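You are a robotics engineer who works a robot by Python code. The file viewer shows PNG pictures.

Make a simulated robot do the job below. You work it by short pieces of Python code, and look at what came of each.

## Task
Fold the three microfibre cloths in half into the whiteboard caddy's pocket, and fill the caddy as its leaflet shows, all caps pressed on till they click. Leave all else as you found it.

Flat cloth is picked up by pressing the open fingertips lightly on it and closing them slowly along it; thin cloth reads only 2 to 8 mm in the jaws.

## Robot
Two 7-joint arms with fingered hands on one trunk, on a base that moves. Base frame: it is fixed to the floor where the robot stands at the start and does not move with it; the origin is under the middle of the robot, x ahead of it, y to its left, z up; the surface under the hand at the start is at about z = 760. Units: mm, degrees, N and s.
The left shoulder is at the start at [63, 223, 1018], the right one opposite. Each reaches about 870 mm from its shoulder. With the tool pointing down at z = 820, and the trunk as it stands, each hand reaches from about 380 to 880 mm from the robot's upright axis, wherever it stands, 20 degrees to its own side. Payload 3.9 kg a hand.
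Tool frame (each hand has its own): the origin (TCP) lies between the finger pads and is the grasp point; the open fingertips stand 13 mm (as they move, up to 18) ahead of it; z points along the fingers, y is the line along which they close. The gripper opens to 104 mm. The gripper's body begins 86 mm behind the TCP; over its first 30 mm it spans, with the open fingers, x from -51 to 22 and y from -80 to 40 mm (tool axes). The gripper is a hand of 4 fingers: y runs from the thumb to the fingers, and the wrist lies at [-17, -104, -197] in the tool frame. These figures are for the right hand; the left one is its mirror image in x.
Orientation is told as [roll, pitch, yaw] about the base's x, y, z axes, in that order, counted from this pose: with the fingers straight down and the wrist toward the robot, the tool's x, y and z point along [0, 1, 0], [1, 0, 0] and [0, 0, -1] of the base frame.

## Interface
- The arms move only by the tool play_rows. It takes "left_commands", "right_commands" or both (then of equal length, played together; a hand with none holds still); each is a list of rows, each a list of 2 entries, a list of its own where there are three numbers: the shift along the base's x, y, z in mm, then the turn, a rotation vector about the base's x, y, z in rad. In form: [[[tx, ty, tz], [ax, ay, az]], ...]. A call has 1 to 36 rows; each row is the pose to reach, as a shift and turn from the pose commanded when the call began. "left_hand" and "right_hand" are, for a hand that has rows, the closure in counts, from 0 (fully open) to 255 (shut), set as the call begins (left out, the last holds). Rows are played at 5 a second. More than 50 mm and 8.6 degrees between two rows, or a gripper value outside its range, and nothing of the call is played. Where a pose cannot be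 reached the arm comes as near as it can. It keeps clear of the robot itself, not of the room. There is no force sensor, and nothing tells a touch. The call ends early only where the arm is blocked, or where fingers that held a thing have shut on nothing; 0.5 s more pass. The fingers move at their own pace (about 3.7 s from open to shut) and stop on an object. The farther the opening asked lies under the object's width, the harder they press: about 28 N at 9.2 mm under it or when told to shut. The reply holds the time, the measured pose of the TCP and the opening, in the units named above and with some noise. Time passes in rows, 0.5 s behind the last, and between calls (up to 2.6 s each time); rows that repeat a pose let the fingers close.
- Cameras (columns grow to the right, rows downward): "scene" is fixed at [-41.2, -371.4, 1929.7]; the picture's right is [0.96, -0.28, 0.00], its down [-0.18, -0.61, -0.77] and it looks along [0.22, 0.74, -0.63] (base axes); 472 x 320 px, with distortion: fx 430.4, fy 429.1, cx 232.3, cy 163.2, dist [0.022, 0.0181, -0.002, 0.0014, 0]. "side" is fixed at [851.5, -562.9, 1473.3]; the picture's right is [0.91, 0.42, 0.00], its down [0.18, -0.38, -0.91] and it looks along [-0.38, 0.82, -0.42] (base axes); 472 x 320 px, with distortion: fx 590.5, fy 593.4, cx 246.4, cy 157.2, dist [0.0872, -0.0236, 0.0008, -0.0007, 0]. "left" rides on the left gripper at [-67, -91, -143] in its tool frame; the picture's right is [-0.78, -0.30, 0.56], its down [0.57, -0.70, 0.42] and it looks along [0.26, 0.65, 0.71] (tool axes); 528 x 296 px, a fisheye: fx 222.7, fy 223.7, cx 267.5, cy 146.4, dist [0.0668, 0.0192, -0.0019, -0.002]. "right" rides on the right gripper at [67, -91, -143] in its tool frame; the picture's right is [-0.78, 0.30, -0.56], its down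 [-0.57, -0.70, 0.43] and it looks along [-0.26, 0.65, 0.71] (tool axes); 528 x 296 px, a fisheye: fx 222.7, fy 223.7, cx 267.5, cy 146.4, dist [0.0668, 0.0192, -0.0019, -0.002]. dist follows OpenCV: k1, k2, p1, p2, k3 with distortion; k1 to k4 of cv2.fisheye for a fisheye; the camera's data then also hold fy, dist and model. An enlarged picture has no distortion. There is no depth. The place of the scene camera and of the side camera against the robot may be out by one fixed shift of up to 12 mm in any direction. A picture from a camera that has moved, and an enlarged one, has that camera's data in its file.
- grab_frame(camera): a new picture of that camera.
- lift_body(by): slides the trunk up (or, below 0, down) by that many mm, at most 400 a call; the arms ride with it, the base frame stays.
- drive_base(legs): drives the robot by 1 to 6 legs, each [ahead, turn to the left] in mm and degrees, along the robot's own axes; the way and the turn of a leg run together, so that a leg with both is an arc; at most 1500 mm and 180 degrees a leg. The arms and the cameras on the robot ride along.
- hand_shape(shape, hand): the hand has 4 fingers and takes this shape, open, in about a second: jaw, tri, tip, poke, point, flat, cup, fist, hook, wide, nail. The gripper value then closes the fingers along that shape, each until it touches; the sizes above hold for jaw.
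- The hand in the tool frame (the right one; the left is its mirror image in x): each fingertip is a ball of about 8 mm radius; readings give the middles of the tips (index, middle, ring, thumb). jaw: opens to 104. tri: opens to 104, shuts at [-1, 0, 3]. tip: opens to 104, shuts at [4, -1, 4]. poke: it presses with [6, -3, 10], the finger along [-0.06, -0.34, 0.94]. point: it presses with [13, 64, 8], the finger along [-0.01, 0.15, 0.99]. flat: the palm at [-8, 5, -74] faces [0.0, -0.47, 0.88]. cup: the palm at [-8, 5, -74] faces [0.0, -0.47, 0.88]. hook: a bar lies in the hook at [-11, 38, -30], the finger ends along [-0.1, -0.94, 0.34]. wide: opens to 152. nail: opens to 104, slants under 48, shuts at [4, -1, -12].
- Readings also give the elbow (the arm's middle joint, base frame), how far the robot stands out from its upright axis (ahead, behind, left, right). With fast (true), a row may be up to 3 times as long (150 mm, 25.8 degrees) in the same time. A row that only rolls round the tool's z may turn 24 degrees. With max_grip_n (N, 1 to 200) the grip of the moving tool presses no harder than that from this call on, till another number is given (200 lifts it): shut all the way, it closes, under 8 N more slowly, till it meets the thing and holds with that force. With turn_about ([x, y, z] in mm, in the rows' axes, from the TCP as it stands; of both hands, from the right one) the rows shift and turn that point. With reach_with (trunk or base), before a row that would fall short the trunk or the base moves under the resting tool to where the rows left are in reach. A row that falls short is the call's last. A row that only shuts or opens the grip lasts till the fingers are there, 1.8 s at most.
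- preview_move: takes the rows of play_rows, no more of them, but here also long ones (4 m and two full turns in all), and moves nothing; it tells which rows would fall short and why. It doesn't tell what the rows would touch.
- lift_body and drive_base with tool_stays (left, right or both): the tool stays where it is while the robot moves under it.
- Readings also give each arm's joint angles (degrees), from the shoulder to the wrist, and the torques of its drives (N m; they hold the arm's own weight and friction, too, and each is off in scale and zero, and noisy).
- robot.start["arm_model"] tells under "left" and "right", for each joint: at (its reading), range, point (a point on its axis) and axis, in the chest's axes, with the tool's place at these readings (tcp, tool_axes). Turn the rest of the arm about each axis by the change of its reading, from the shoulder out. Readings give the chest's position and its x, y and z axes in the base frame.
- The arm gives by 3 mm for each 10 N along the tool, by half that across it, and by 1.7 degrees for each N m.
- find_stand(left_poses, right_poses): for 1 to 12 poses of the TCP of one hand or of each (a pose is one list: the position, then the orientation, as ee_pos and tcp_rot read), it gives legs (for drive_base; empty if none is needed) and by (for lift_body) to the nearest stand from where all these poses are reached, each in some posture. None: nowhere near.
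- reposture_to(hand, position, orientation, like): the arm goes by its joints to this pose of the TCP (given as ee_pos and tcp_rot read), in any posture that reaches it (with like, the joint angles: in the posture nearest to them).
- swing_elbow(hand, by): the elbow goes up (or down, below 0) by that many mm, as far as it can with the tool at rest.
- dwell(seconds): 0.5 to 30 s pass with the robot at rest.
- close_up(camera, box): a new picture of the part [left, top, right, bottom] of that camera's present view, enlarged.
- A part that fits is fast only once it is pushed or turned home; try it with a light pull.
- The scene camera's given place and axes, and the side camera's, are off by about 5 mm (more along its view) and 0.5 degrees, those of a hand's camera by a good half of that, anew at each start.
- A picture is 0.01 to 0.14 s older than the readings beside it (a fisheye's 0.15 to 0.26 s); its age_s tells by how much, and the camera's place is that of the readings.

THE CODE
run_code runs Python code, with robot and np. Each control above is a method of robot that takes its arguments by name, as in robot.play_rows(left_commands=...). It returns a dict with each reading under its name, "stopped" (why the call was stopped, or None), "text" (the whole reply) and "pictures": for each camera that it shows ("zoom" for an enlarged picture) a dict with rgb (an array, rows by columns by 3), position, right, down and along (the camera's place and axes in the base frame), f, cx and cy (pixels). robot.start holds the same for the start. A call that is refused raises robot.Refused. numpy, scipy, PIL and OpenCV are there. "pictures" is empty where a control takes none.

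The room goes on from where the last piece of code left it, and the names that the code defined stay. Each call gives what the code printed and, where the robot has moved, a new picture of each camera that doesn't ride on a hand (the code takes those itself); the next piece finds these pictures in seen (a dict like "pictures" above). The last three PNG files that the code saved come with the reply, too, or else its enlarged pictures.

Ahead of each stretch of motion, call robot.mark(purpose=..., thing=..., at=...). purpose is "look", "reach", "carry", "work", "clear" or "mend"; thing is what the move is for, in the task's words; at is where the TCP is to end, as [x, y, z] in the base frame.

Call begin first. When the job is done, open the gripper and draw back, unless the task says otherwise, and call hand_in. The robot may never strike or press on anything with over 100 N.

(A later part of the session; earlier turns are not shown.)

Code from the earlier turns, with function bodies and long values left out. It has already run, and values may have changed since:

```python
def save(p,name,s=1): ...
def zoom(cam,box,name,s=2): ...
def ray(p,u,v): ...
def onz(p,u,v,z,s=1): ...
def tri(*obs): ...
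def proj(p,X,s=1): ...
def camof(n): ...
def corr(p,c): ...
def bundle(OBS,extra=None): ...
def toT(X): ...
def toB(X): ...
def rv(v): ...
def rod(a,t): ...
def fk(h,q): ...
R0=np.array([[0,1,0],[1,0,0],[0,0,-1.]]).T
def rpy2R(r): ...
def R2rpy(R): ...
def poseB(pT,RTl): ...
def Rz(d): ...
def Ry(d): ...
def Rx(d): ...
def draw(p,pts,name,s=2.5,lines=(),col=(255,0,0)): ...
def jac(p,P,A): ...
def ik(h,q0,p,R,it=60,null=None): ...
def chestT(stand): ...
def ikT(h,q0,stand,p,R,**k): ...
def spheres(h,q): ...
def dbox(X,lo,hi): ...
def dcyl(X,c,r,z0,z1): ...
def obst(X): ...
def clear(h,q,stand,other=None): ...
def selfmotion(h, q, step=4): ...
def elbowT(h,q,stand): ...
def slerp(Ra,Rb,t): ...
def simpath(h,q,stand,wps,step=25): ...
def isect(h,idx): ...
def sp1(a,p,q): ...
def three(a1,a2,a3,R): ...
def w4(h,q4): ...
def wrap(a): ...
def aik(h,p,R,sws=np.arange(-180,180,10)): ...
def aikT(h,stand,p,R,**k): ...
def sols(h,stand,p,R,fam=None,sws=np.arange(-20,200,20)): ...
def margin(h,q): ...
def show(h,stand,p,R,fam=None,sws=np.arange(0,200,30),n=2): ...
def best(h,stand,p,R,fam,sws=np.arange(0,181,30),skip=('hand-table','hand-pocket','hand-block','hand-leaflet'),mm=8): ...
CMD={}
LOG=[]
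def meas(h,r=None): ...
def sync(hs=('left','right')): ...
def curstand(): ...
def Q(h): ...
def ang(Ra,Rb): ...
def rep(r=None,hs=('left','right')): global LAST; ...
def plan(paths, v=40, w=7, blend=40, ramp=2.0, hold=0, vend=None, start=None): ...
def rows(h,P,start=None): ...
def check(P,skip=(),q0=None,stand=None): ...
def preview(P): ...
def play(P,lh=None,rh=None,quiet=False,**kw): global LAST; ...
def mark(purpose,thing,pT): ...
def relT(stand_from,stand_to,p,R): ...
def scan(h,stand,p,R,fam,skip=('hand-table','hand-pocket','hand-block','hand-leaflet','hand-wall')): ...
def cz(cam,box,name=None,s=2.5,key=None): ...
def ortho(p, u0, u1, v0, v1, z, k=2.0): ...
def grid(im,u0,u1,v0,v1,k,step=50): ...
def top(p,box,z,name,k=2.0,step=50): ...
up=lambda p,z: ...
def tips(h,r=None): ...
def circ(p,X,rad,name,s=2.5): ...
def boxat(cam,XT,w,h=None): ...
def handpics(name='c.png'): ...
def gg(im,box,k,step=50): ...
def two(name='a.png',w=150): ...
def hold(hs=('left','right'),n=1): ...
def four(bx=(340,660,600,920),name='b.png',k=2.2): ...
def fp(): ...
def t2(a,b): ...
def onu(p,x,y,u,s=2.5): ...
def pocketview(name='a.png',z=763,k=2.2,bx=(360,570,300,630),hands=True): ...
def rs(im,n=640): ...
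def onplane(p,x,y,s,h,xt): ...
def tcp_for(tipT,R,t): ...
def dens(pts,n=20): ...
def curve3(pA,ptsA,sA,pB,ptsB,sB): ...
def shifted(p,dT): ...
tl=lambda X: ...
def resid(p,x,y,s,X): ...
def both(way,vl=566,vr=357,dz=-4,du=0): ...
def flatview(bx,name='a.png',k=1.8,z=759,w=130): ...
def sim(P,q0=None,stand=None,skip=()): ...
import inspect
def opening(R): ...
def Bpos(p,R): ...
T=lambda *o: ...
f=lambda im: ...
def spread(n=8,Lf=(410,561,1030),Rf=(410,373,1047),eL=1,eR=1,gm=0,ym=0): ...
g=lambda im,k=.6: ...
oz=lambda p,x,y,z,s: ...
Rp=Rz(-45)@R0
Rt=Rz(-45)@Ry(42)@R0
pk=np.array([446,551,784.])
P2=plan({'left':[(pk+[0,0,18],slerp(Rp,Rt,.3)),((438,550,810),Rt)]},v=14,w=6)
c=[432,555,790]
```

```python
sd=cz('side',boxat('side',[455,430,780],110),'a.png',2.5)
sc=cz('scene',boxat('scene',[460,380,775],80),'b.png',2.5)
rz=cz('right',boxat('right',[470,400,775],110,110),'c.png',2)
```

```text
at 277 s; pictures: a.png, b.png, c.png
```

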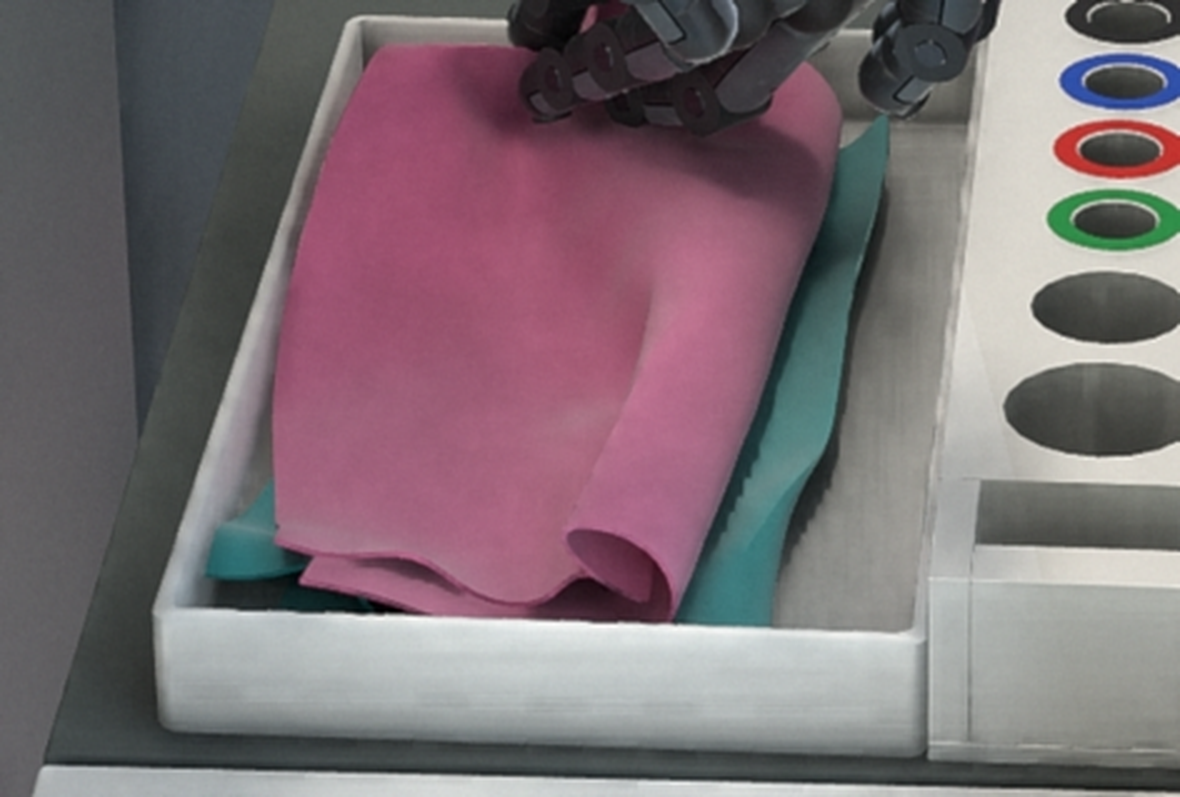

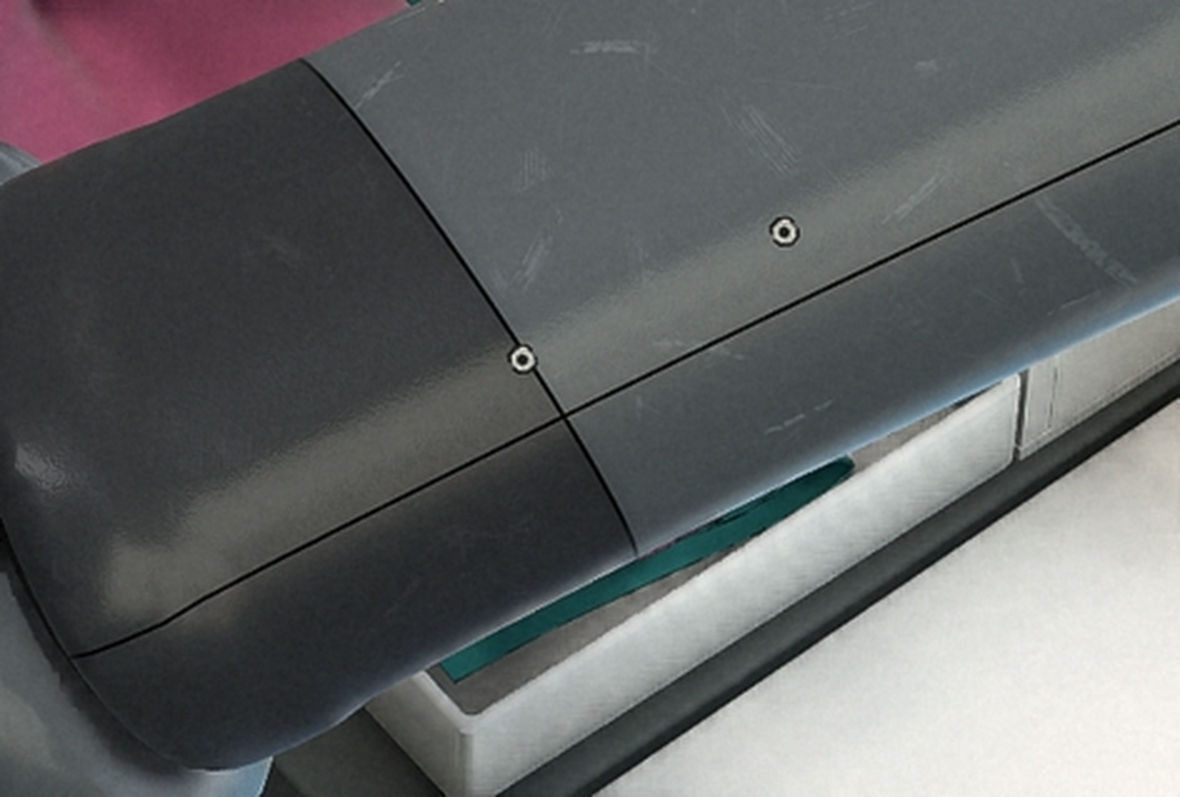

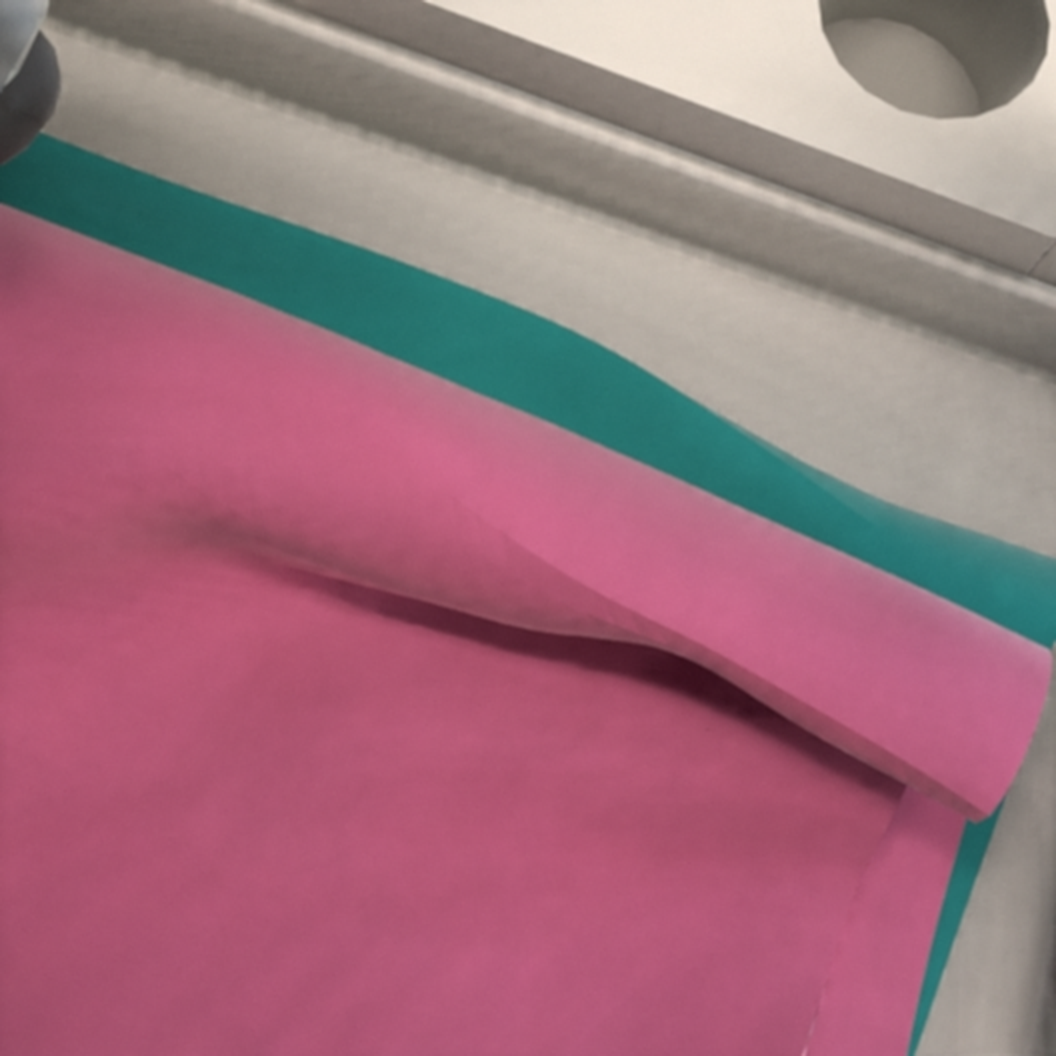

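```python
Rt2=Rz(-58)@Ry(42)@R0
P2=plan({'left':[((458,558,804),Rt2)]},v=8,w=4); check(P2)
mark('mend','pink cloth',(458,558,804)); play(P2)
```

```text
sim left rows 5 err 0.0 margin 19 q [ 67.  17. -66.  74.  66. -94. -13.] el [ 197.  700. 1037.] [(36, 'cap-ocam', 0), (48, 'hand-block', 4), (53, 'hand-pocket', 3), (82, 'hand-table', 3)]
t 278.8 stopped: None stand [ -56.5  360.6   21.1 1131.5]
  NOTE ["left joints allow a turn about the tool's z of: [40.0, -80.0]"]
  left [458.6 557.7 804.5] rpy [  0.   41.7 -58.1] err [ 0.6 -0.3  0.5] 0.3 w 0.0 q [ 66.  17. -66.  75.  66. -94. -13.] el [ 197.  700. 1036.] [(44, 'cap-ocam'), (49, 'hand-block')]
at 279 s; pictures: scene, side
```

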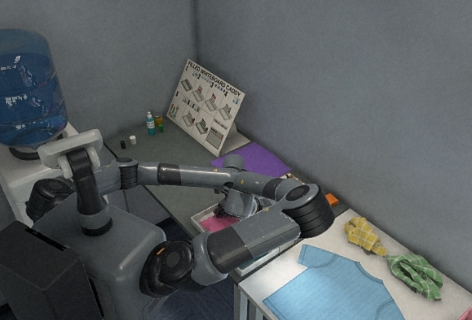

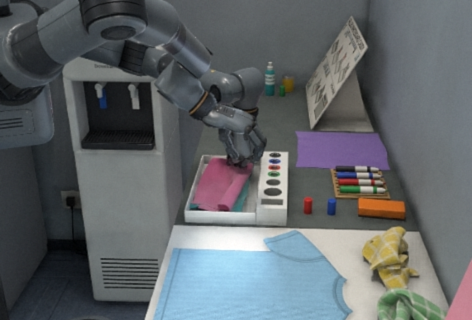

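```python
c=[440,555,790]
lz=cz('left',boxat('left',c,170,170),'a.png',2); sd=cz('side',boxat('side',[455,430,780],110),'b.png',2);  rz=cz('right',boxat('right',[440,500,780],150,150),'c.png',2)
```

```text
at 279 s; pictures: a.png, b.png, c.png
```

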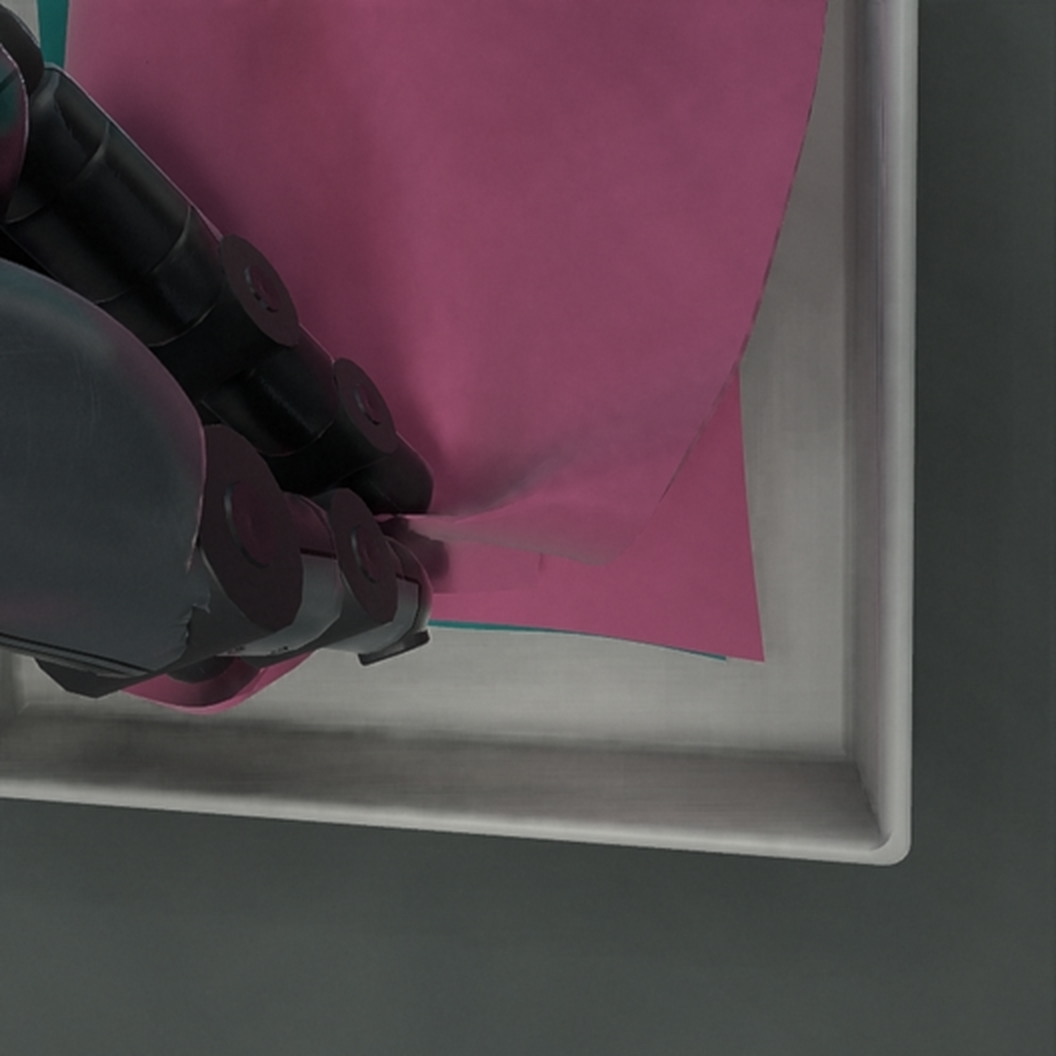

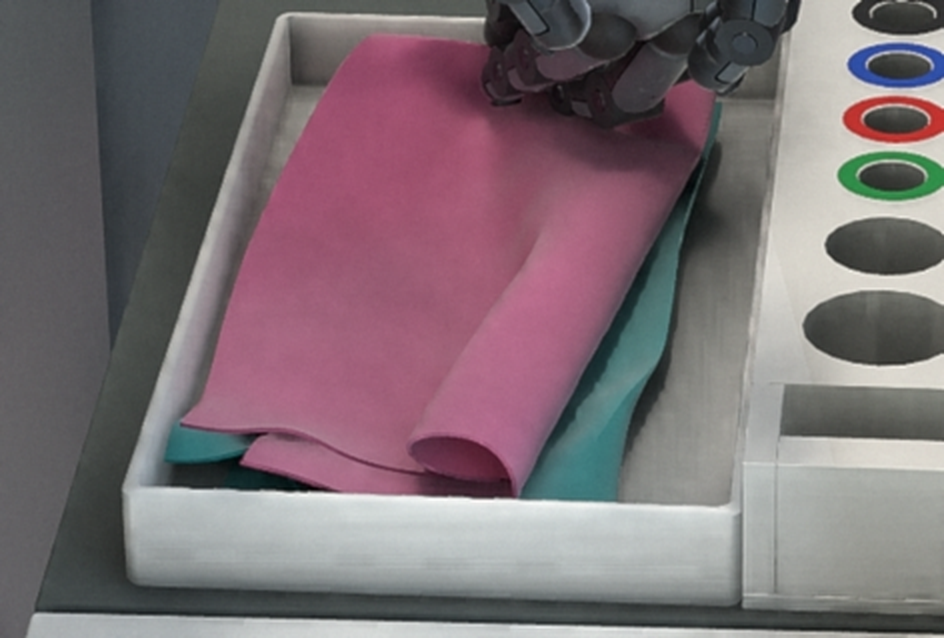

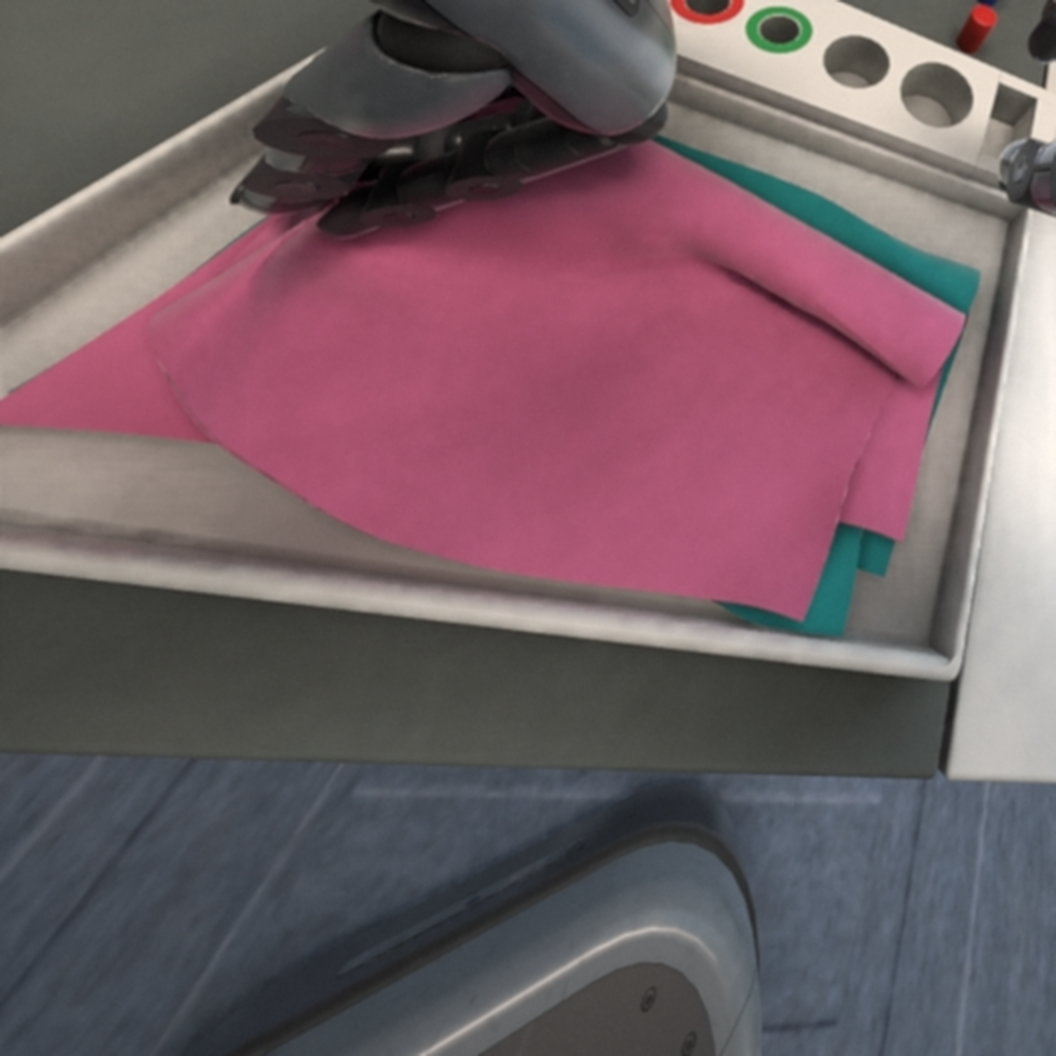

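```python
for x in LOG:
    if 98<x['time_s']<200:
        o=[]
        for h in('left','right'):
            p,R=meas(h,x) if 'r' in inspect.signature(meas).parameters else (None,None)
            o+= [p.round(0),np.round(R2rpy(R)),x[h+'_width']]
        print(x['time_s'],*o)
```

```text
98.2 [420. 550. 860.] [ -1.   0. -10.] 30.5 [420. 375. 860.] [ 0. -0. 10.] 31.3
99.1 [420. 550. 860.] [ -1.   0. -10.] 101.8 [420. 375. 860.] [ 0. -0. 10.] 31.3
102.4 [529. 553. 835.] [  0.  -0. -98.] 35.4 [420. 375. 860.] [ 0. -0. 10.] 31.3
102.4 [529. 553. 835.] [  0.  -0. -98.] 35.4 [420. 375. 860.] [ 0. -0. 10.] 31.3
105.8 [521. 556. 814.] [  0. -27.  10.] 13.5 [420. 376. 860.] [ 0. -0. 10.] 31.3
107.3 [514. 546. 786.] [  0. -27.  10.] 13.5 [420. 375. 860.] [ 0. -0. 10.] 31.3
108.3 [518. 547. 786.] [ -0. -45.  10.] 6.2 [420. 375. 860.] [ 0. -0. 10.] 31.3
110.5 [503. 553. 871.] [ -0. -36.  10.] 4.6 [420. 375. 860.] [ 0. -0. 10.] 31.3
113.0 [ 480.  600. 1105.] [ -0. -30.  10.] 4.1 [420. 375. 860.] [ 0. -0. 10.] 31.3
120.9 [ 479.  600. 1105.] [ -0. -30.  10.] 4.1 [548. 562. 879.] [22.  0. 43.] 22.7
122.0 [ 479.  600. 1105.] [ -0. -30.  10.] 4.1 [519. 554. 882.] [22.  0. 43.] 22.7
123.6 [ 479.  600. 1105.] [ -0. -30.  10.] 4.1 [517. 555. 882.] [22.  0. 43.] 0.0
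128.7 [ 425.  578. 1038.] [  0. -22.   0.] 4.1 [ 425.  354. 1034.] [-0.  3.  0.] 0.0
132.2 [ 427.  583. 1037.] [-15. -22.  -8.] 0.0 [ 427.  356. 1024.] [-10. -19. -32.] 0.0
139.6 [465. 589. 901.] [-30. -22.  15.] 36.7 [ 500.  439. 1108.] [ 22.   0. -90.] 0.0
146.9 [466. 589. 900.] [-30. -22.  15.] 36.7 [ 471.  409. 1106.] [  5.  -3. -18.] 0.0
152.6 [492. 466. 934.] [-65. -18.  15.] 36.7 [ 471.  408. 1106.] [  5.  -3. -18.] 0.0
154.2 [503. 455. 932.] [-65. -18.  15.] 2.4 [ 471.  408. 1106.] [  5.  -3. -18.] 0.0
160.3 [ 431.  571. 1025.] [-10. -18. -15.] 0.0 [ 430.  361. 1020.] [ -5. -12. -35.] 0.0
164.9 [453. 565. 962.] [-10. -18. -15.] 0.0 [453. 356. 966.] [ -5. -12. -35.] 0.0
169.9 [406. 561. 966.] [-10. -18. -15.] 0.0 [432. 356. 968.] [ -5. -12. -35.] 0.0
175.3 [ 394.  565. 1002.] [-10. -13. -15.] 0.0 [ 394.  356. 1005.] [ -5. -12. -35.] 0.0
180.8 [523. 564. 878.] [-10. -13. -15.] 0.0 [522. 356. 882.] [ -5. -12. -35.] 0.0
187.0 [428. 564. 796.] [ -5. -27. -16.] 0.0 [411. 355. 795.] [  4. -24. -38.] 0.0
190.3 [491. 565. 835.] [-10. -14. -15.] 0.0 [477. 354. 839.] [ -4. -13. -35.] 0.0
192.6 [543. 565. 874.] [-10. -13. -15.] 0.0 [528. 354. 880.] [ -5. -12. -35.] 0.0
194.9 [480. 565. 825.] [ -9. -17. -15.] 0.0 [465. 354. 828.] [ -3. -16. -36.] 0.0
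197.0 [429. 566. 783.] [ -7. -22. -16.] 0.0 [411. 353. 785.] [  1. -20. -37.] 0.0
at 279 s; pictures: none, as the robot has not moved
```

```python
Rt3=Rz(-38)@Ry(34)@R0
P2=plan({'left':[((456,554,802),Rt3)]},v=8,w=3); check(P2)
mark('mend','pink cloth',(456,554,802)); play(P2)
```

```text
sim left rows 9 err 0.1 margin 21 q [ 61.  22. -61.  81.  63. -90.   6.] el [ 177.  724. 1019.] [(45, 'cap-ocam', 0), (48, 'hand-block', 0), (53, 'hand-pocket', 0), (82, 'hand-table', 0)]
t 280.9 stopped: None stand [ -56.7  360.9   21.1 1131.5]
  NOTE ["left joints allow a turn about the tool's z of: [50.0, -80.0]"]
  left [456.6 554.8 802.3] rpy [  0.   34.  -38.1] err [0.6 0.8 0.3] 0.1 w 0.0 q [ 61.  22. -60.  81.  63. -90.   5.] el [ 177.  723. 1018.] [(52, 'hand-block'), (56, 'cap-ocam')]
at 281 s; pictures: scene, side
```

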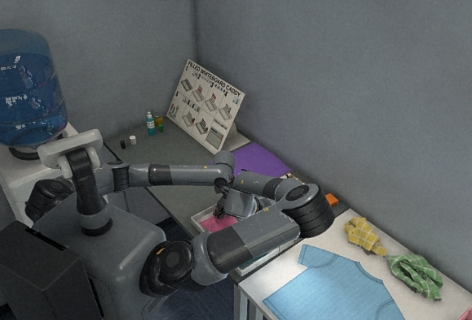

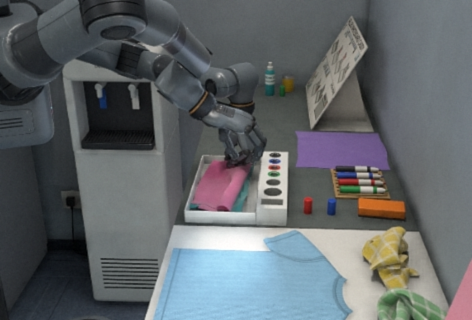

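```python
c=[440,555,790]
lz=cz('left',boxat('left',c,170,170),'a.png',2); sd=cz('side',boxat('side',[455,430,780],110),'b.png',2);  rz=cz('right',boxat('right',[440,500,780],150,150),'c.png',2)
```

```text
at 281 s; pictures: a.png, b.png, c.png
```

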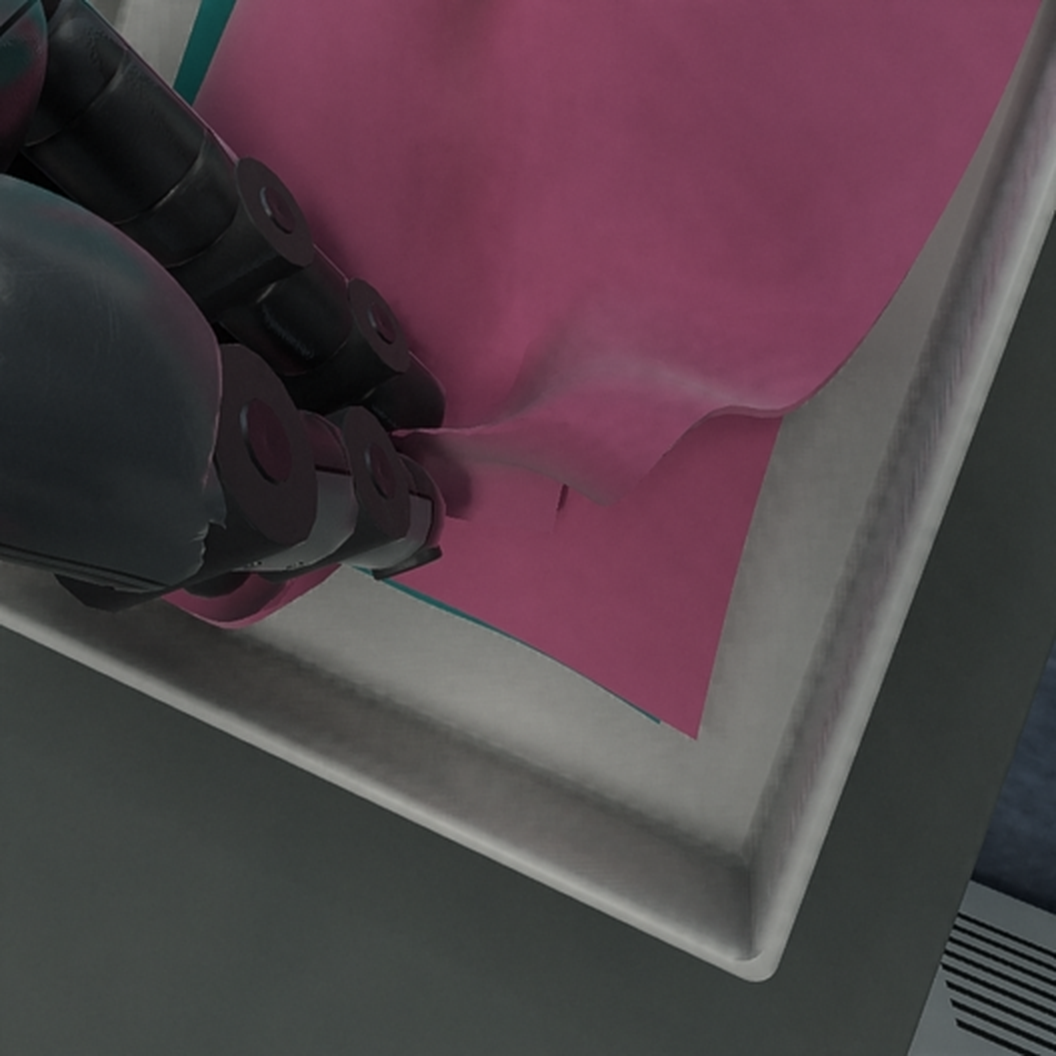

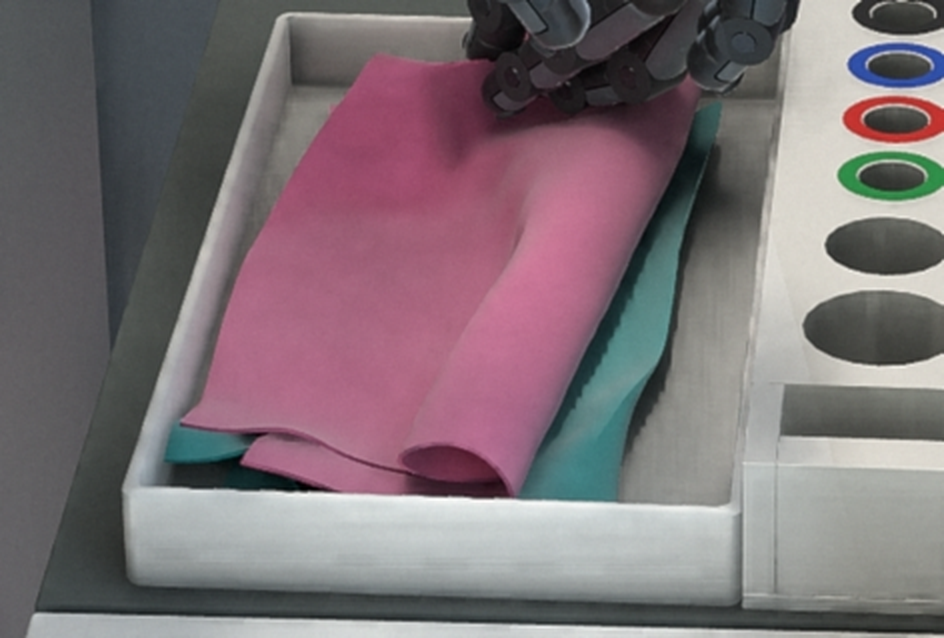

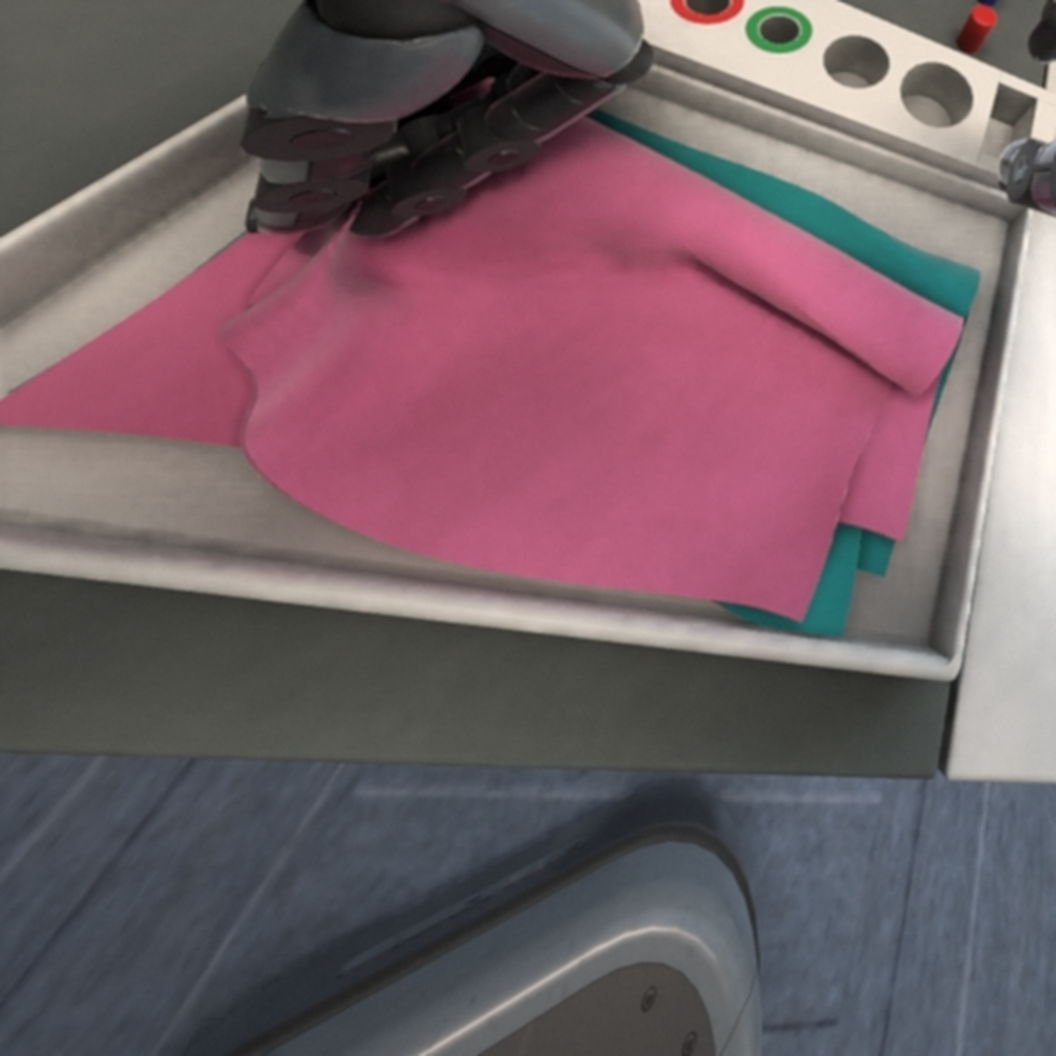

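```python
RLh=Rz(20)@Ry(-17)@Rx(17)@R0; pLh=np.array([545,672,1102.]); Rc0=CMD['left'][1]
RRg=Rz(-46)@Ry(-10)@Rx(64)@R0; pR0,RR0=CMD['right']
for mid in[(490,540,1040),(490,570,1040),(500,600,1050)]:
    W={'left':[((462,550,870),slerp(Rc0,RLh,.15)),(mid,slerp(Rc0,RLh,.55)),((mid[0]+15,mid[1]+40,1100),slerp(Rc0,RLh,.8)),(pLh,RLh)],
       'right':[((505,345,915),slerp(RR0,RRg,.1)),((490,345,915),slerp(RR0,RRg,.45)),((470,400,915),slerp(RR0,RRg,.8)),((460,530,916),RRg)]}
    P=plan(W,v=26,w=6,blend=40); check(P)
```

```text
sim left rows 20 err 0.0 margin 9 q [ 73.  38. -52.  99.  27. -97.  55.] el [ 168.  784. 1111.] [(50, 'cam-ocam', 3), (53, 'cap-ocam', 1), (62, 'hand-block', 0), (70, 'hand-pocket', 0)]
  sim right rows 20 err 0.1 margin 3 q [  90.   35.  -99.  116. -160.  109.    9.] el [ 392.  240. 1165.] [(50, 'cam-ocam', 3), (53, 'cam-ocap', 1), (102, 'cap-ocam', 9), (104, 'wrist-chest', 13)]
  sim left rows 20 err 0.1 margin 11 q [ 73.  38. -52.  99.  27. -97.  55.] el [ 168.  783. 1109.] [(53, 'cam-ocam', 3), (53, 'cap-ocam', 1), (62, 'hand-block', 0), (70, 'hand-pocket', 0)]
  sim right rows 20 err 0.1 margin 3 q [  90.   35.  -99.  116. -160.  109.    9.] el [ 392.  240. 1165.] [(53, 'cam-ocam', 3), (53, 'cam-ocap', 1), (104, 'wrist-chest', 13), (117, 'cam-ofore', 19)]
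  sim left rows 20 err 0.1 margin 14 q [ 73.  38. -52.  99.  26. -98.  55.] el [ 169.  783. 1108.] [(53, 'cap-ocam', 1), (55, 'cam-ocam', 2), (62, 'hand-block', 0), (70, 'hand-pocket', 0)]
  sim right rows 20 err 0.1 margin 3 q [  90.   35.  -99.  116. -160.  109.    9.] el [ 392.  240. 1165.] [(53, 'cam-ocap', 1), (55, 'cam-ocam', 2), (104, 'wrist-chest', 13), (117, 'cam-ofore', 19)]
at 281 s; pictures: none, as the robot has not moved
```

```python
RRg=Rz(-46)@Ry(-10)@Rx(56)@R0; mid=(500,590,1050)
W={'left':[((462,550,870),slerp(Rc0,RLh,.15)),(mid,slerp(Rc0,RLh,.55)),((mid[0]+15,mid[1]+35,1102),slerp(Rc0,RLh,.8)),(pLh,RLh)],
   'right':[((505,350,915),slerp(RR0,RRg,.1)),((490,370,915),slerp(RR0,RRg,.45)),((470,430,915),slerp(RR0,RRg,.8)),((460,520,916),RRg)]}
P=plan(W,v=20,w=5,blend=40); check(P)
if preview(P):
    mark('mend','pink cloth',pLh); play(P,lh=255,rh=155,max_grip_n=14)
```

```text
sim left rows 23 err 0.1 margin 13 q [ 73.  38. -52.  99.  26. -98.  55.] el [ 168.  783. 1109.] [(46, 'cam-ocam', 4), (49, 'cap-ocam', 2), (60, 'hand-block', 0), (68, 'hand-pocket', 0)]
  sim right rows 23 err 0.0 margin 9 q [  96.   36. -101.  116. -149.  105.    7.] el [ 389.  243. 1196.] [(46, 'cam-ocam', 4), (49, 'cam-ocap', 2), (102, 'cam-ofore', 22), (106, 'fore-ocap', 21)]
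  preview: every row is in reach
t 286.0 stopped: None stand [ -56.4  360.8   21.1 1131.5]
  NOTE ["left joints allow a turn about the tool's z of: [130.0, -110.0]", "right joints allow a turn about the tool's z of: [360.0, -70.0]"]
  left [ 545.5  672.1 1102.1] rpy [ 17.1 -17.1  20. ] err [0.5 0.1 0.1] 0.1 w 0.0 q [ 74.  38. -52. 100.  27. -97.  55.] el [ 168.  784. 1111.] [(83, 'cap-ofore'), (138, 'elbow-jug')]
  right [459.9 518.2 915.7] rpy [ 55.6 -10.1 -45.9] err [-0.1 -1.8 -0.3] 0.4 w 38.1 q [ 108.   30. -111.  114. -138.   99.   16.] el [ 368.  278. 1243.] [(83, 'fore-ocap'), (135, 'hand-pocket')]
at 286 s; pictures: scene, side
```

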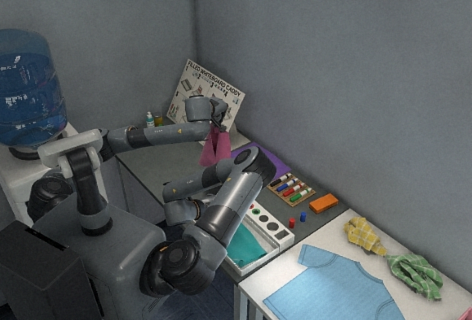

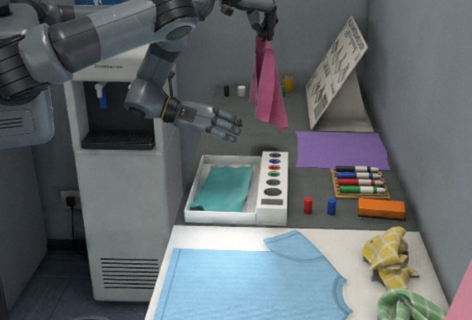

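```python
c=[520,620,930]
sd=cz('side',boxat('side',c,260),'b.png',2.5)
l,rr=handpics('c.png')
```

```text
at 287 s; pictures: b.png, c.png
```

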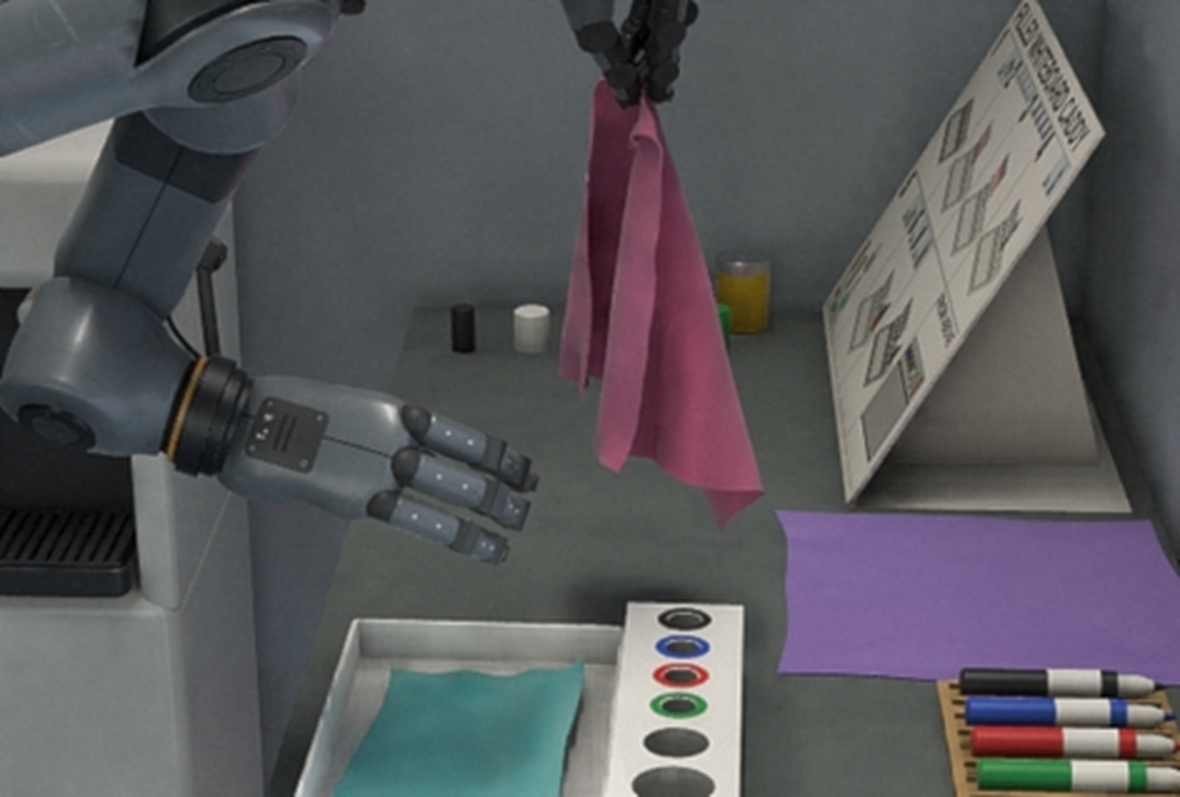

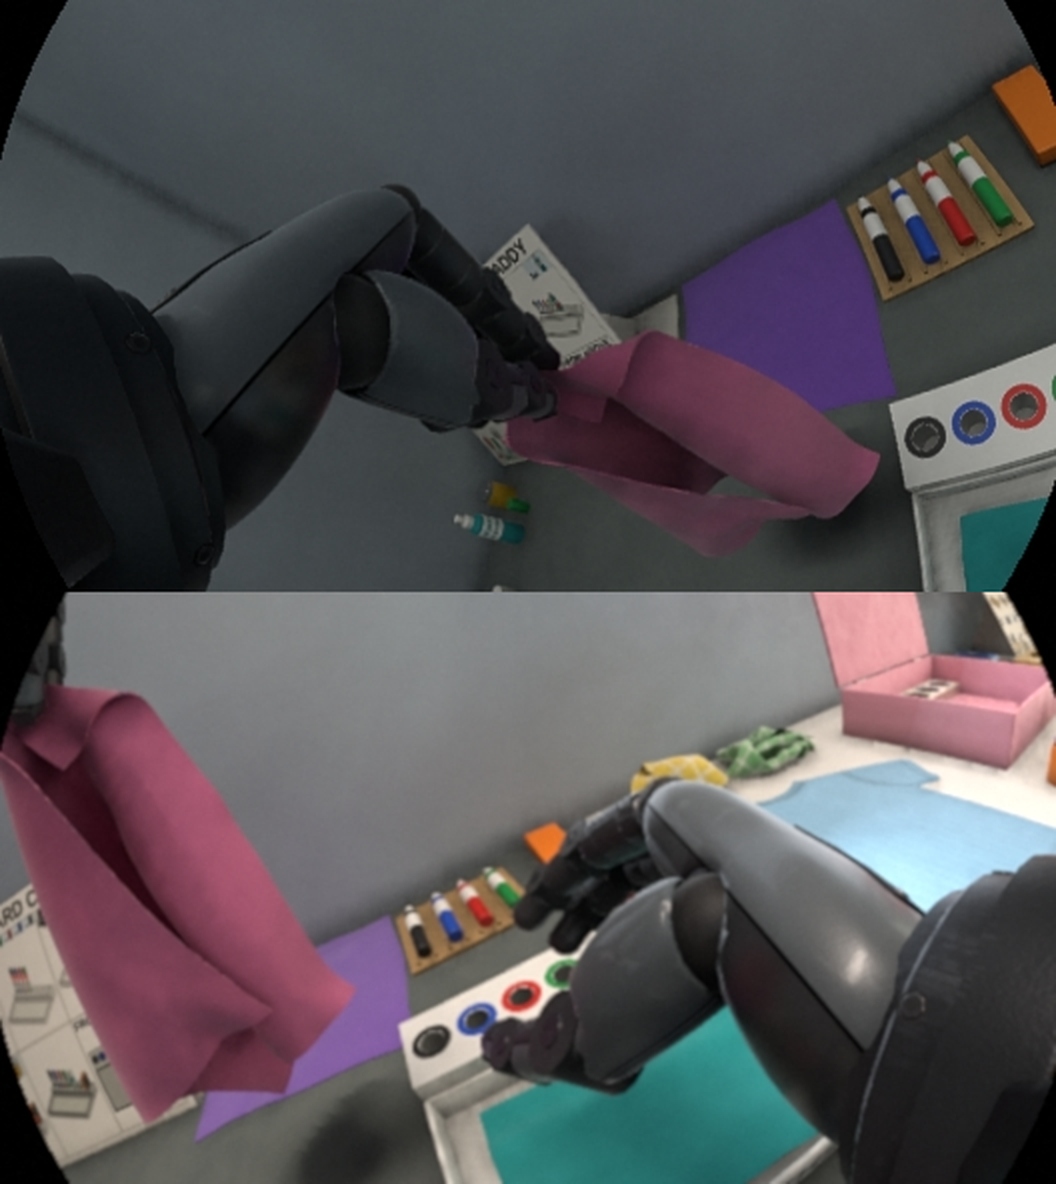

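```python
lz=cz('left',[320,170,450,296],'a.png',2); rz=cz('right',[60,150,190,280],'b.png',2)
sd=cz('side',boxat('side',[545,680,900],110),'c.png',2.5)
```

```text
at 289 s; pictures: a.png, b.png, c.png
```

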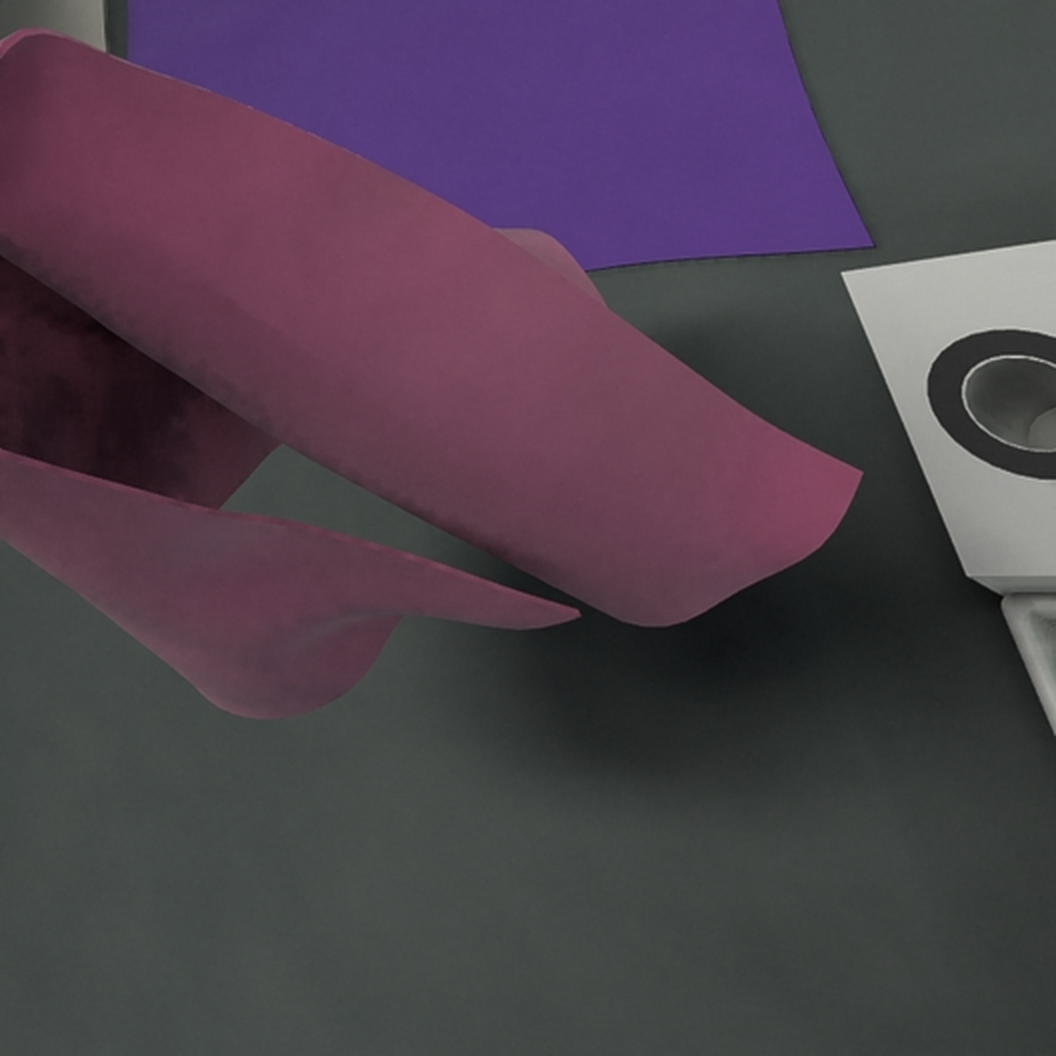

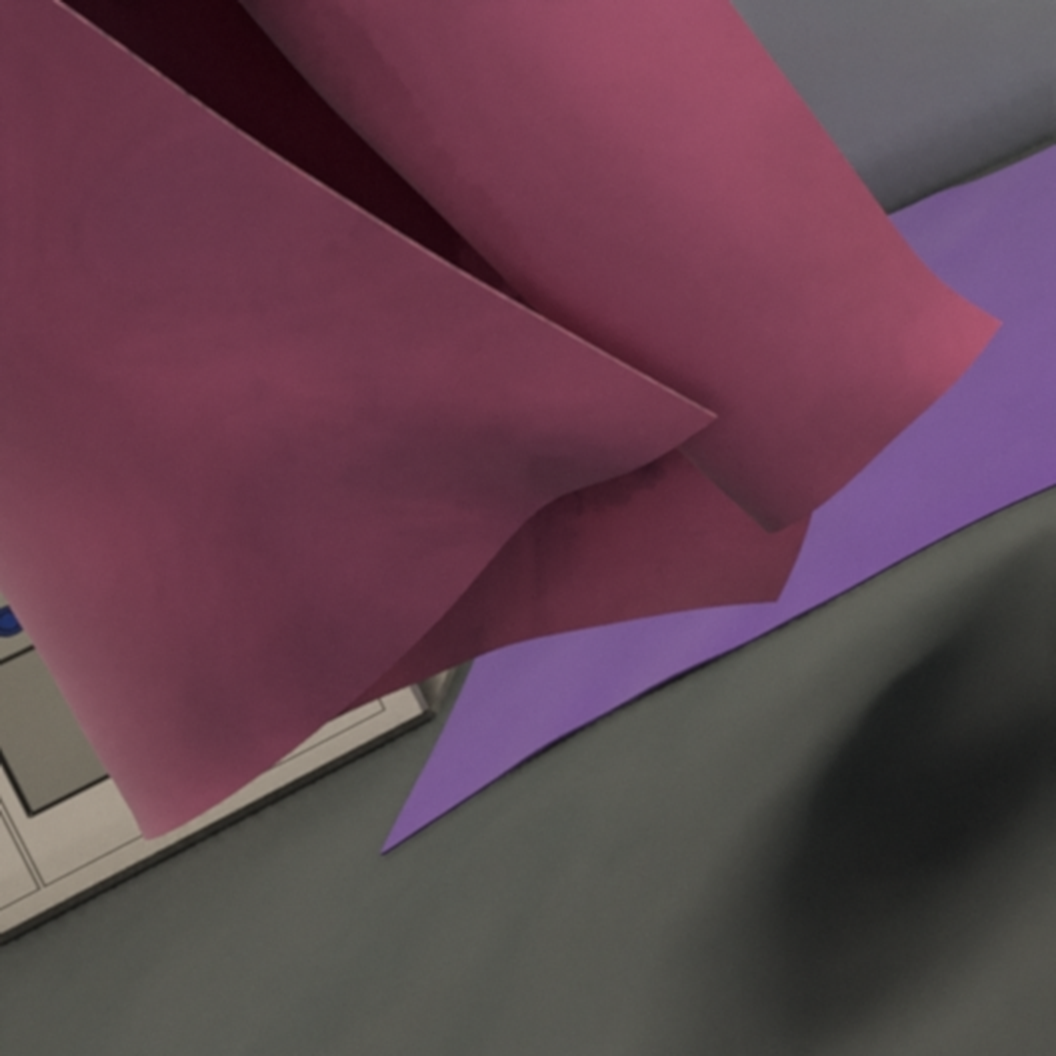

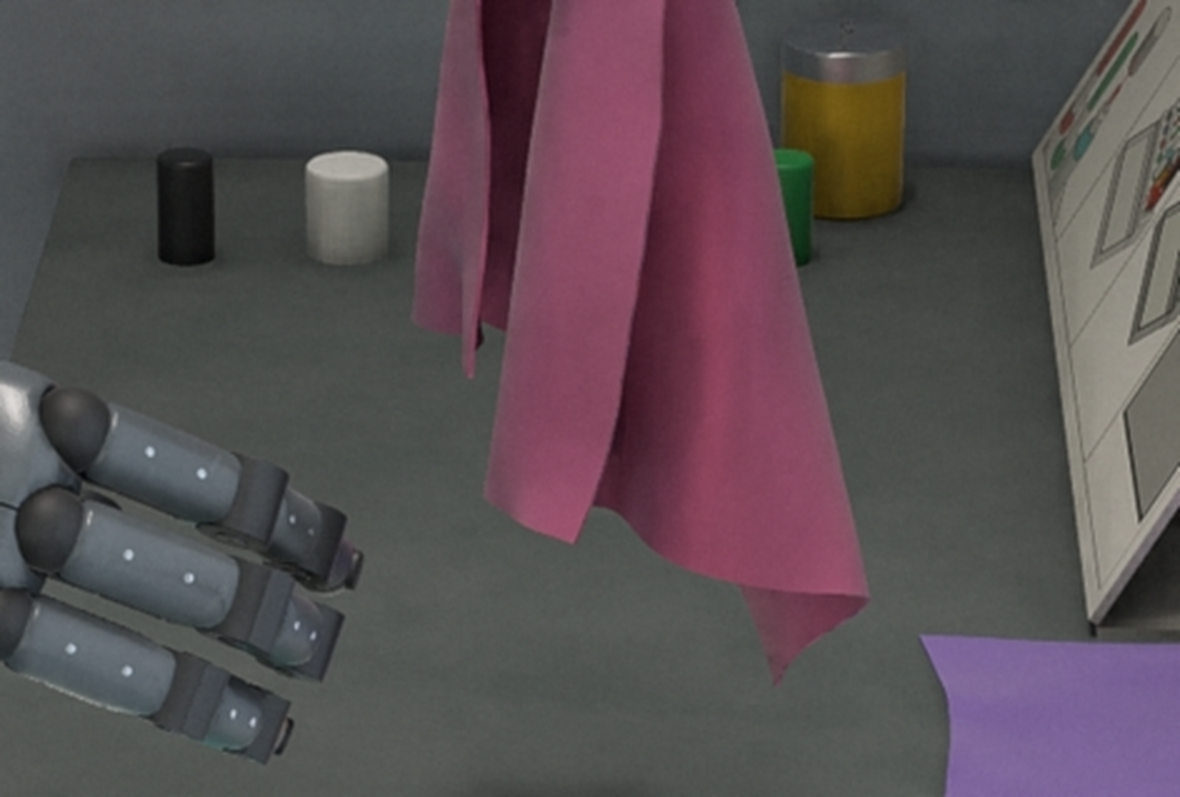

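```python
print('B',T((lz,863,473,2),(rz,1002,322,2)),T((sd,573,543,2.5),(rz,1002,322,2)),T((sd,573,543,2.5),(lz,863,473,2)))
print('D',T((lz,580,615,2),(rz,716,415,2)),T((sd,471,378,2.5),(rz,716,415,2)))
print('C',T((sd,778,686,2.5),(rz,778,601,2)))
print('B bottom',curve3(rz,[(1002,322),(955,380),(900,435),(840,490),(780,532)],2,lz,[(863,473),(848,515),(820,548),(750,585),(690,620),(660,627),(630,622)],2))
print('B side',curve3(rz,[(1002,322),(940,275),(887,213),(810,110),(735,5)],2,sd,[(573,543),(600,480),(622,400),(640,250),(660,110),(664,0)],2.5))
print('D bottom',curve3(rz,[(716,415),(640,468),(560,497),(480,570),(400,660)],2,lz,[(580,615),(530,630),(460,622),(405,615),(375,660),(330,705),(270,718)],2))
```

```text
B (array([541.2, 603.3, 892.1]), [2.5, 2.5]) (array([542.2, 601.2, 891.7]), [0.5, 0.5]) (array([541.9, 606.4, 889.9]), [0.3, 0.3])
D (array([514.1, 645.5, 919.6]), [2.0, 2.0]) (array([515.6, 644.3, 918.5]), [0.2, 0.2])
C (array([594.1, 706.9, 808.2]), [1.3, 1.3])
B bottom [[541.2 603.3 892.1   2.5]
 [533.2 613.4 888.8   0.1]
 [526.  626.4 887.5   0.1]
 [520.1 639.4 886.4   0.1]
 [518.1 651.7 885.5   0. ]]
B side [[542.2 601.2 891.7   0.5]
 [548.6 608.1 906.    0.2]
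 [553.1 610.8 923.1   0.2]
 [556.4 612.4 950.8   0.2]
 [559.3 613.3 976.3   0.1]]
D bottom [[514.1 645.5 919.6   2. ]
 [511.7 657.4 917.7   0.1]
 [512.5 670.1 919.1   0.1]
 [512.  687.  913.3   0. ]
 [503.6 699.3 909.6   0. ]]
at 289 s; pictures: none, as the robot has not moved
```

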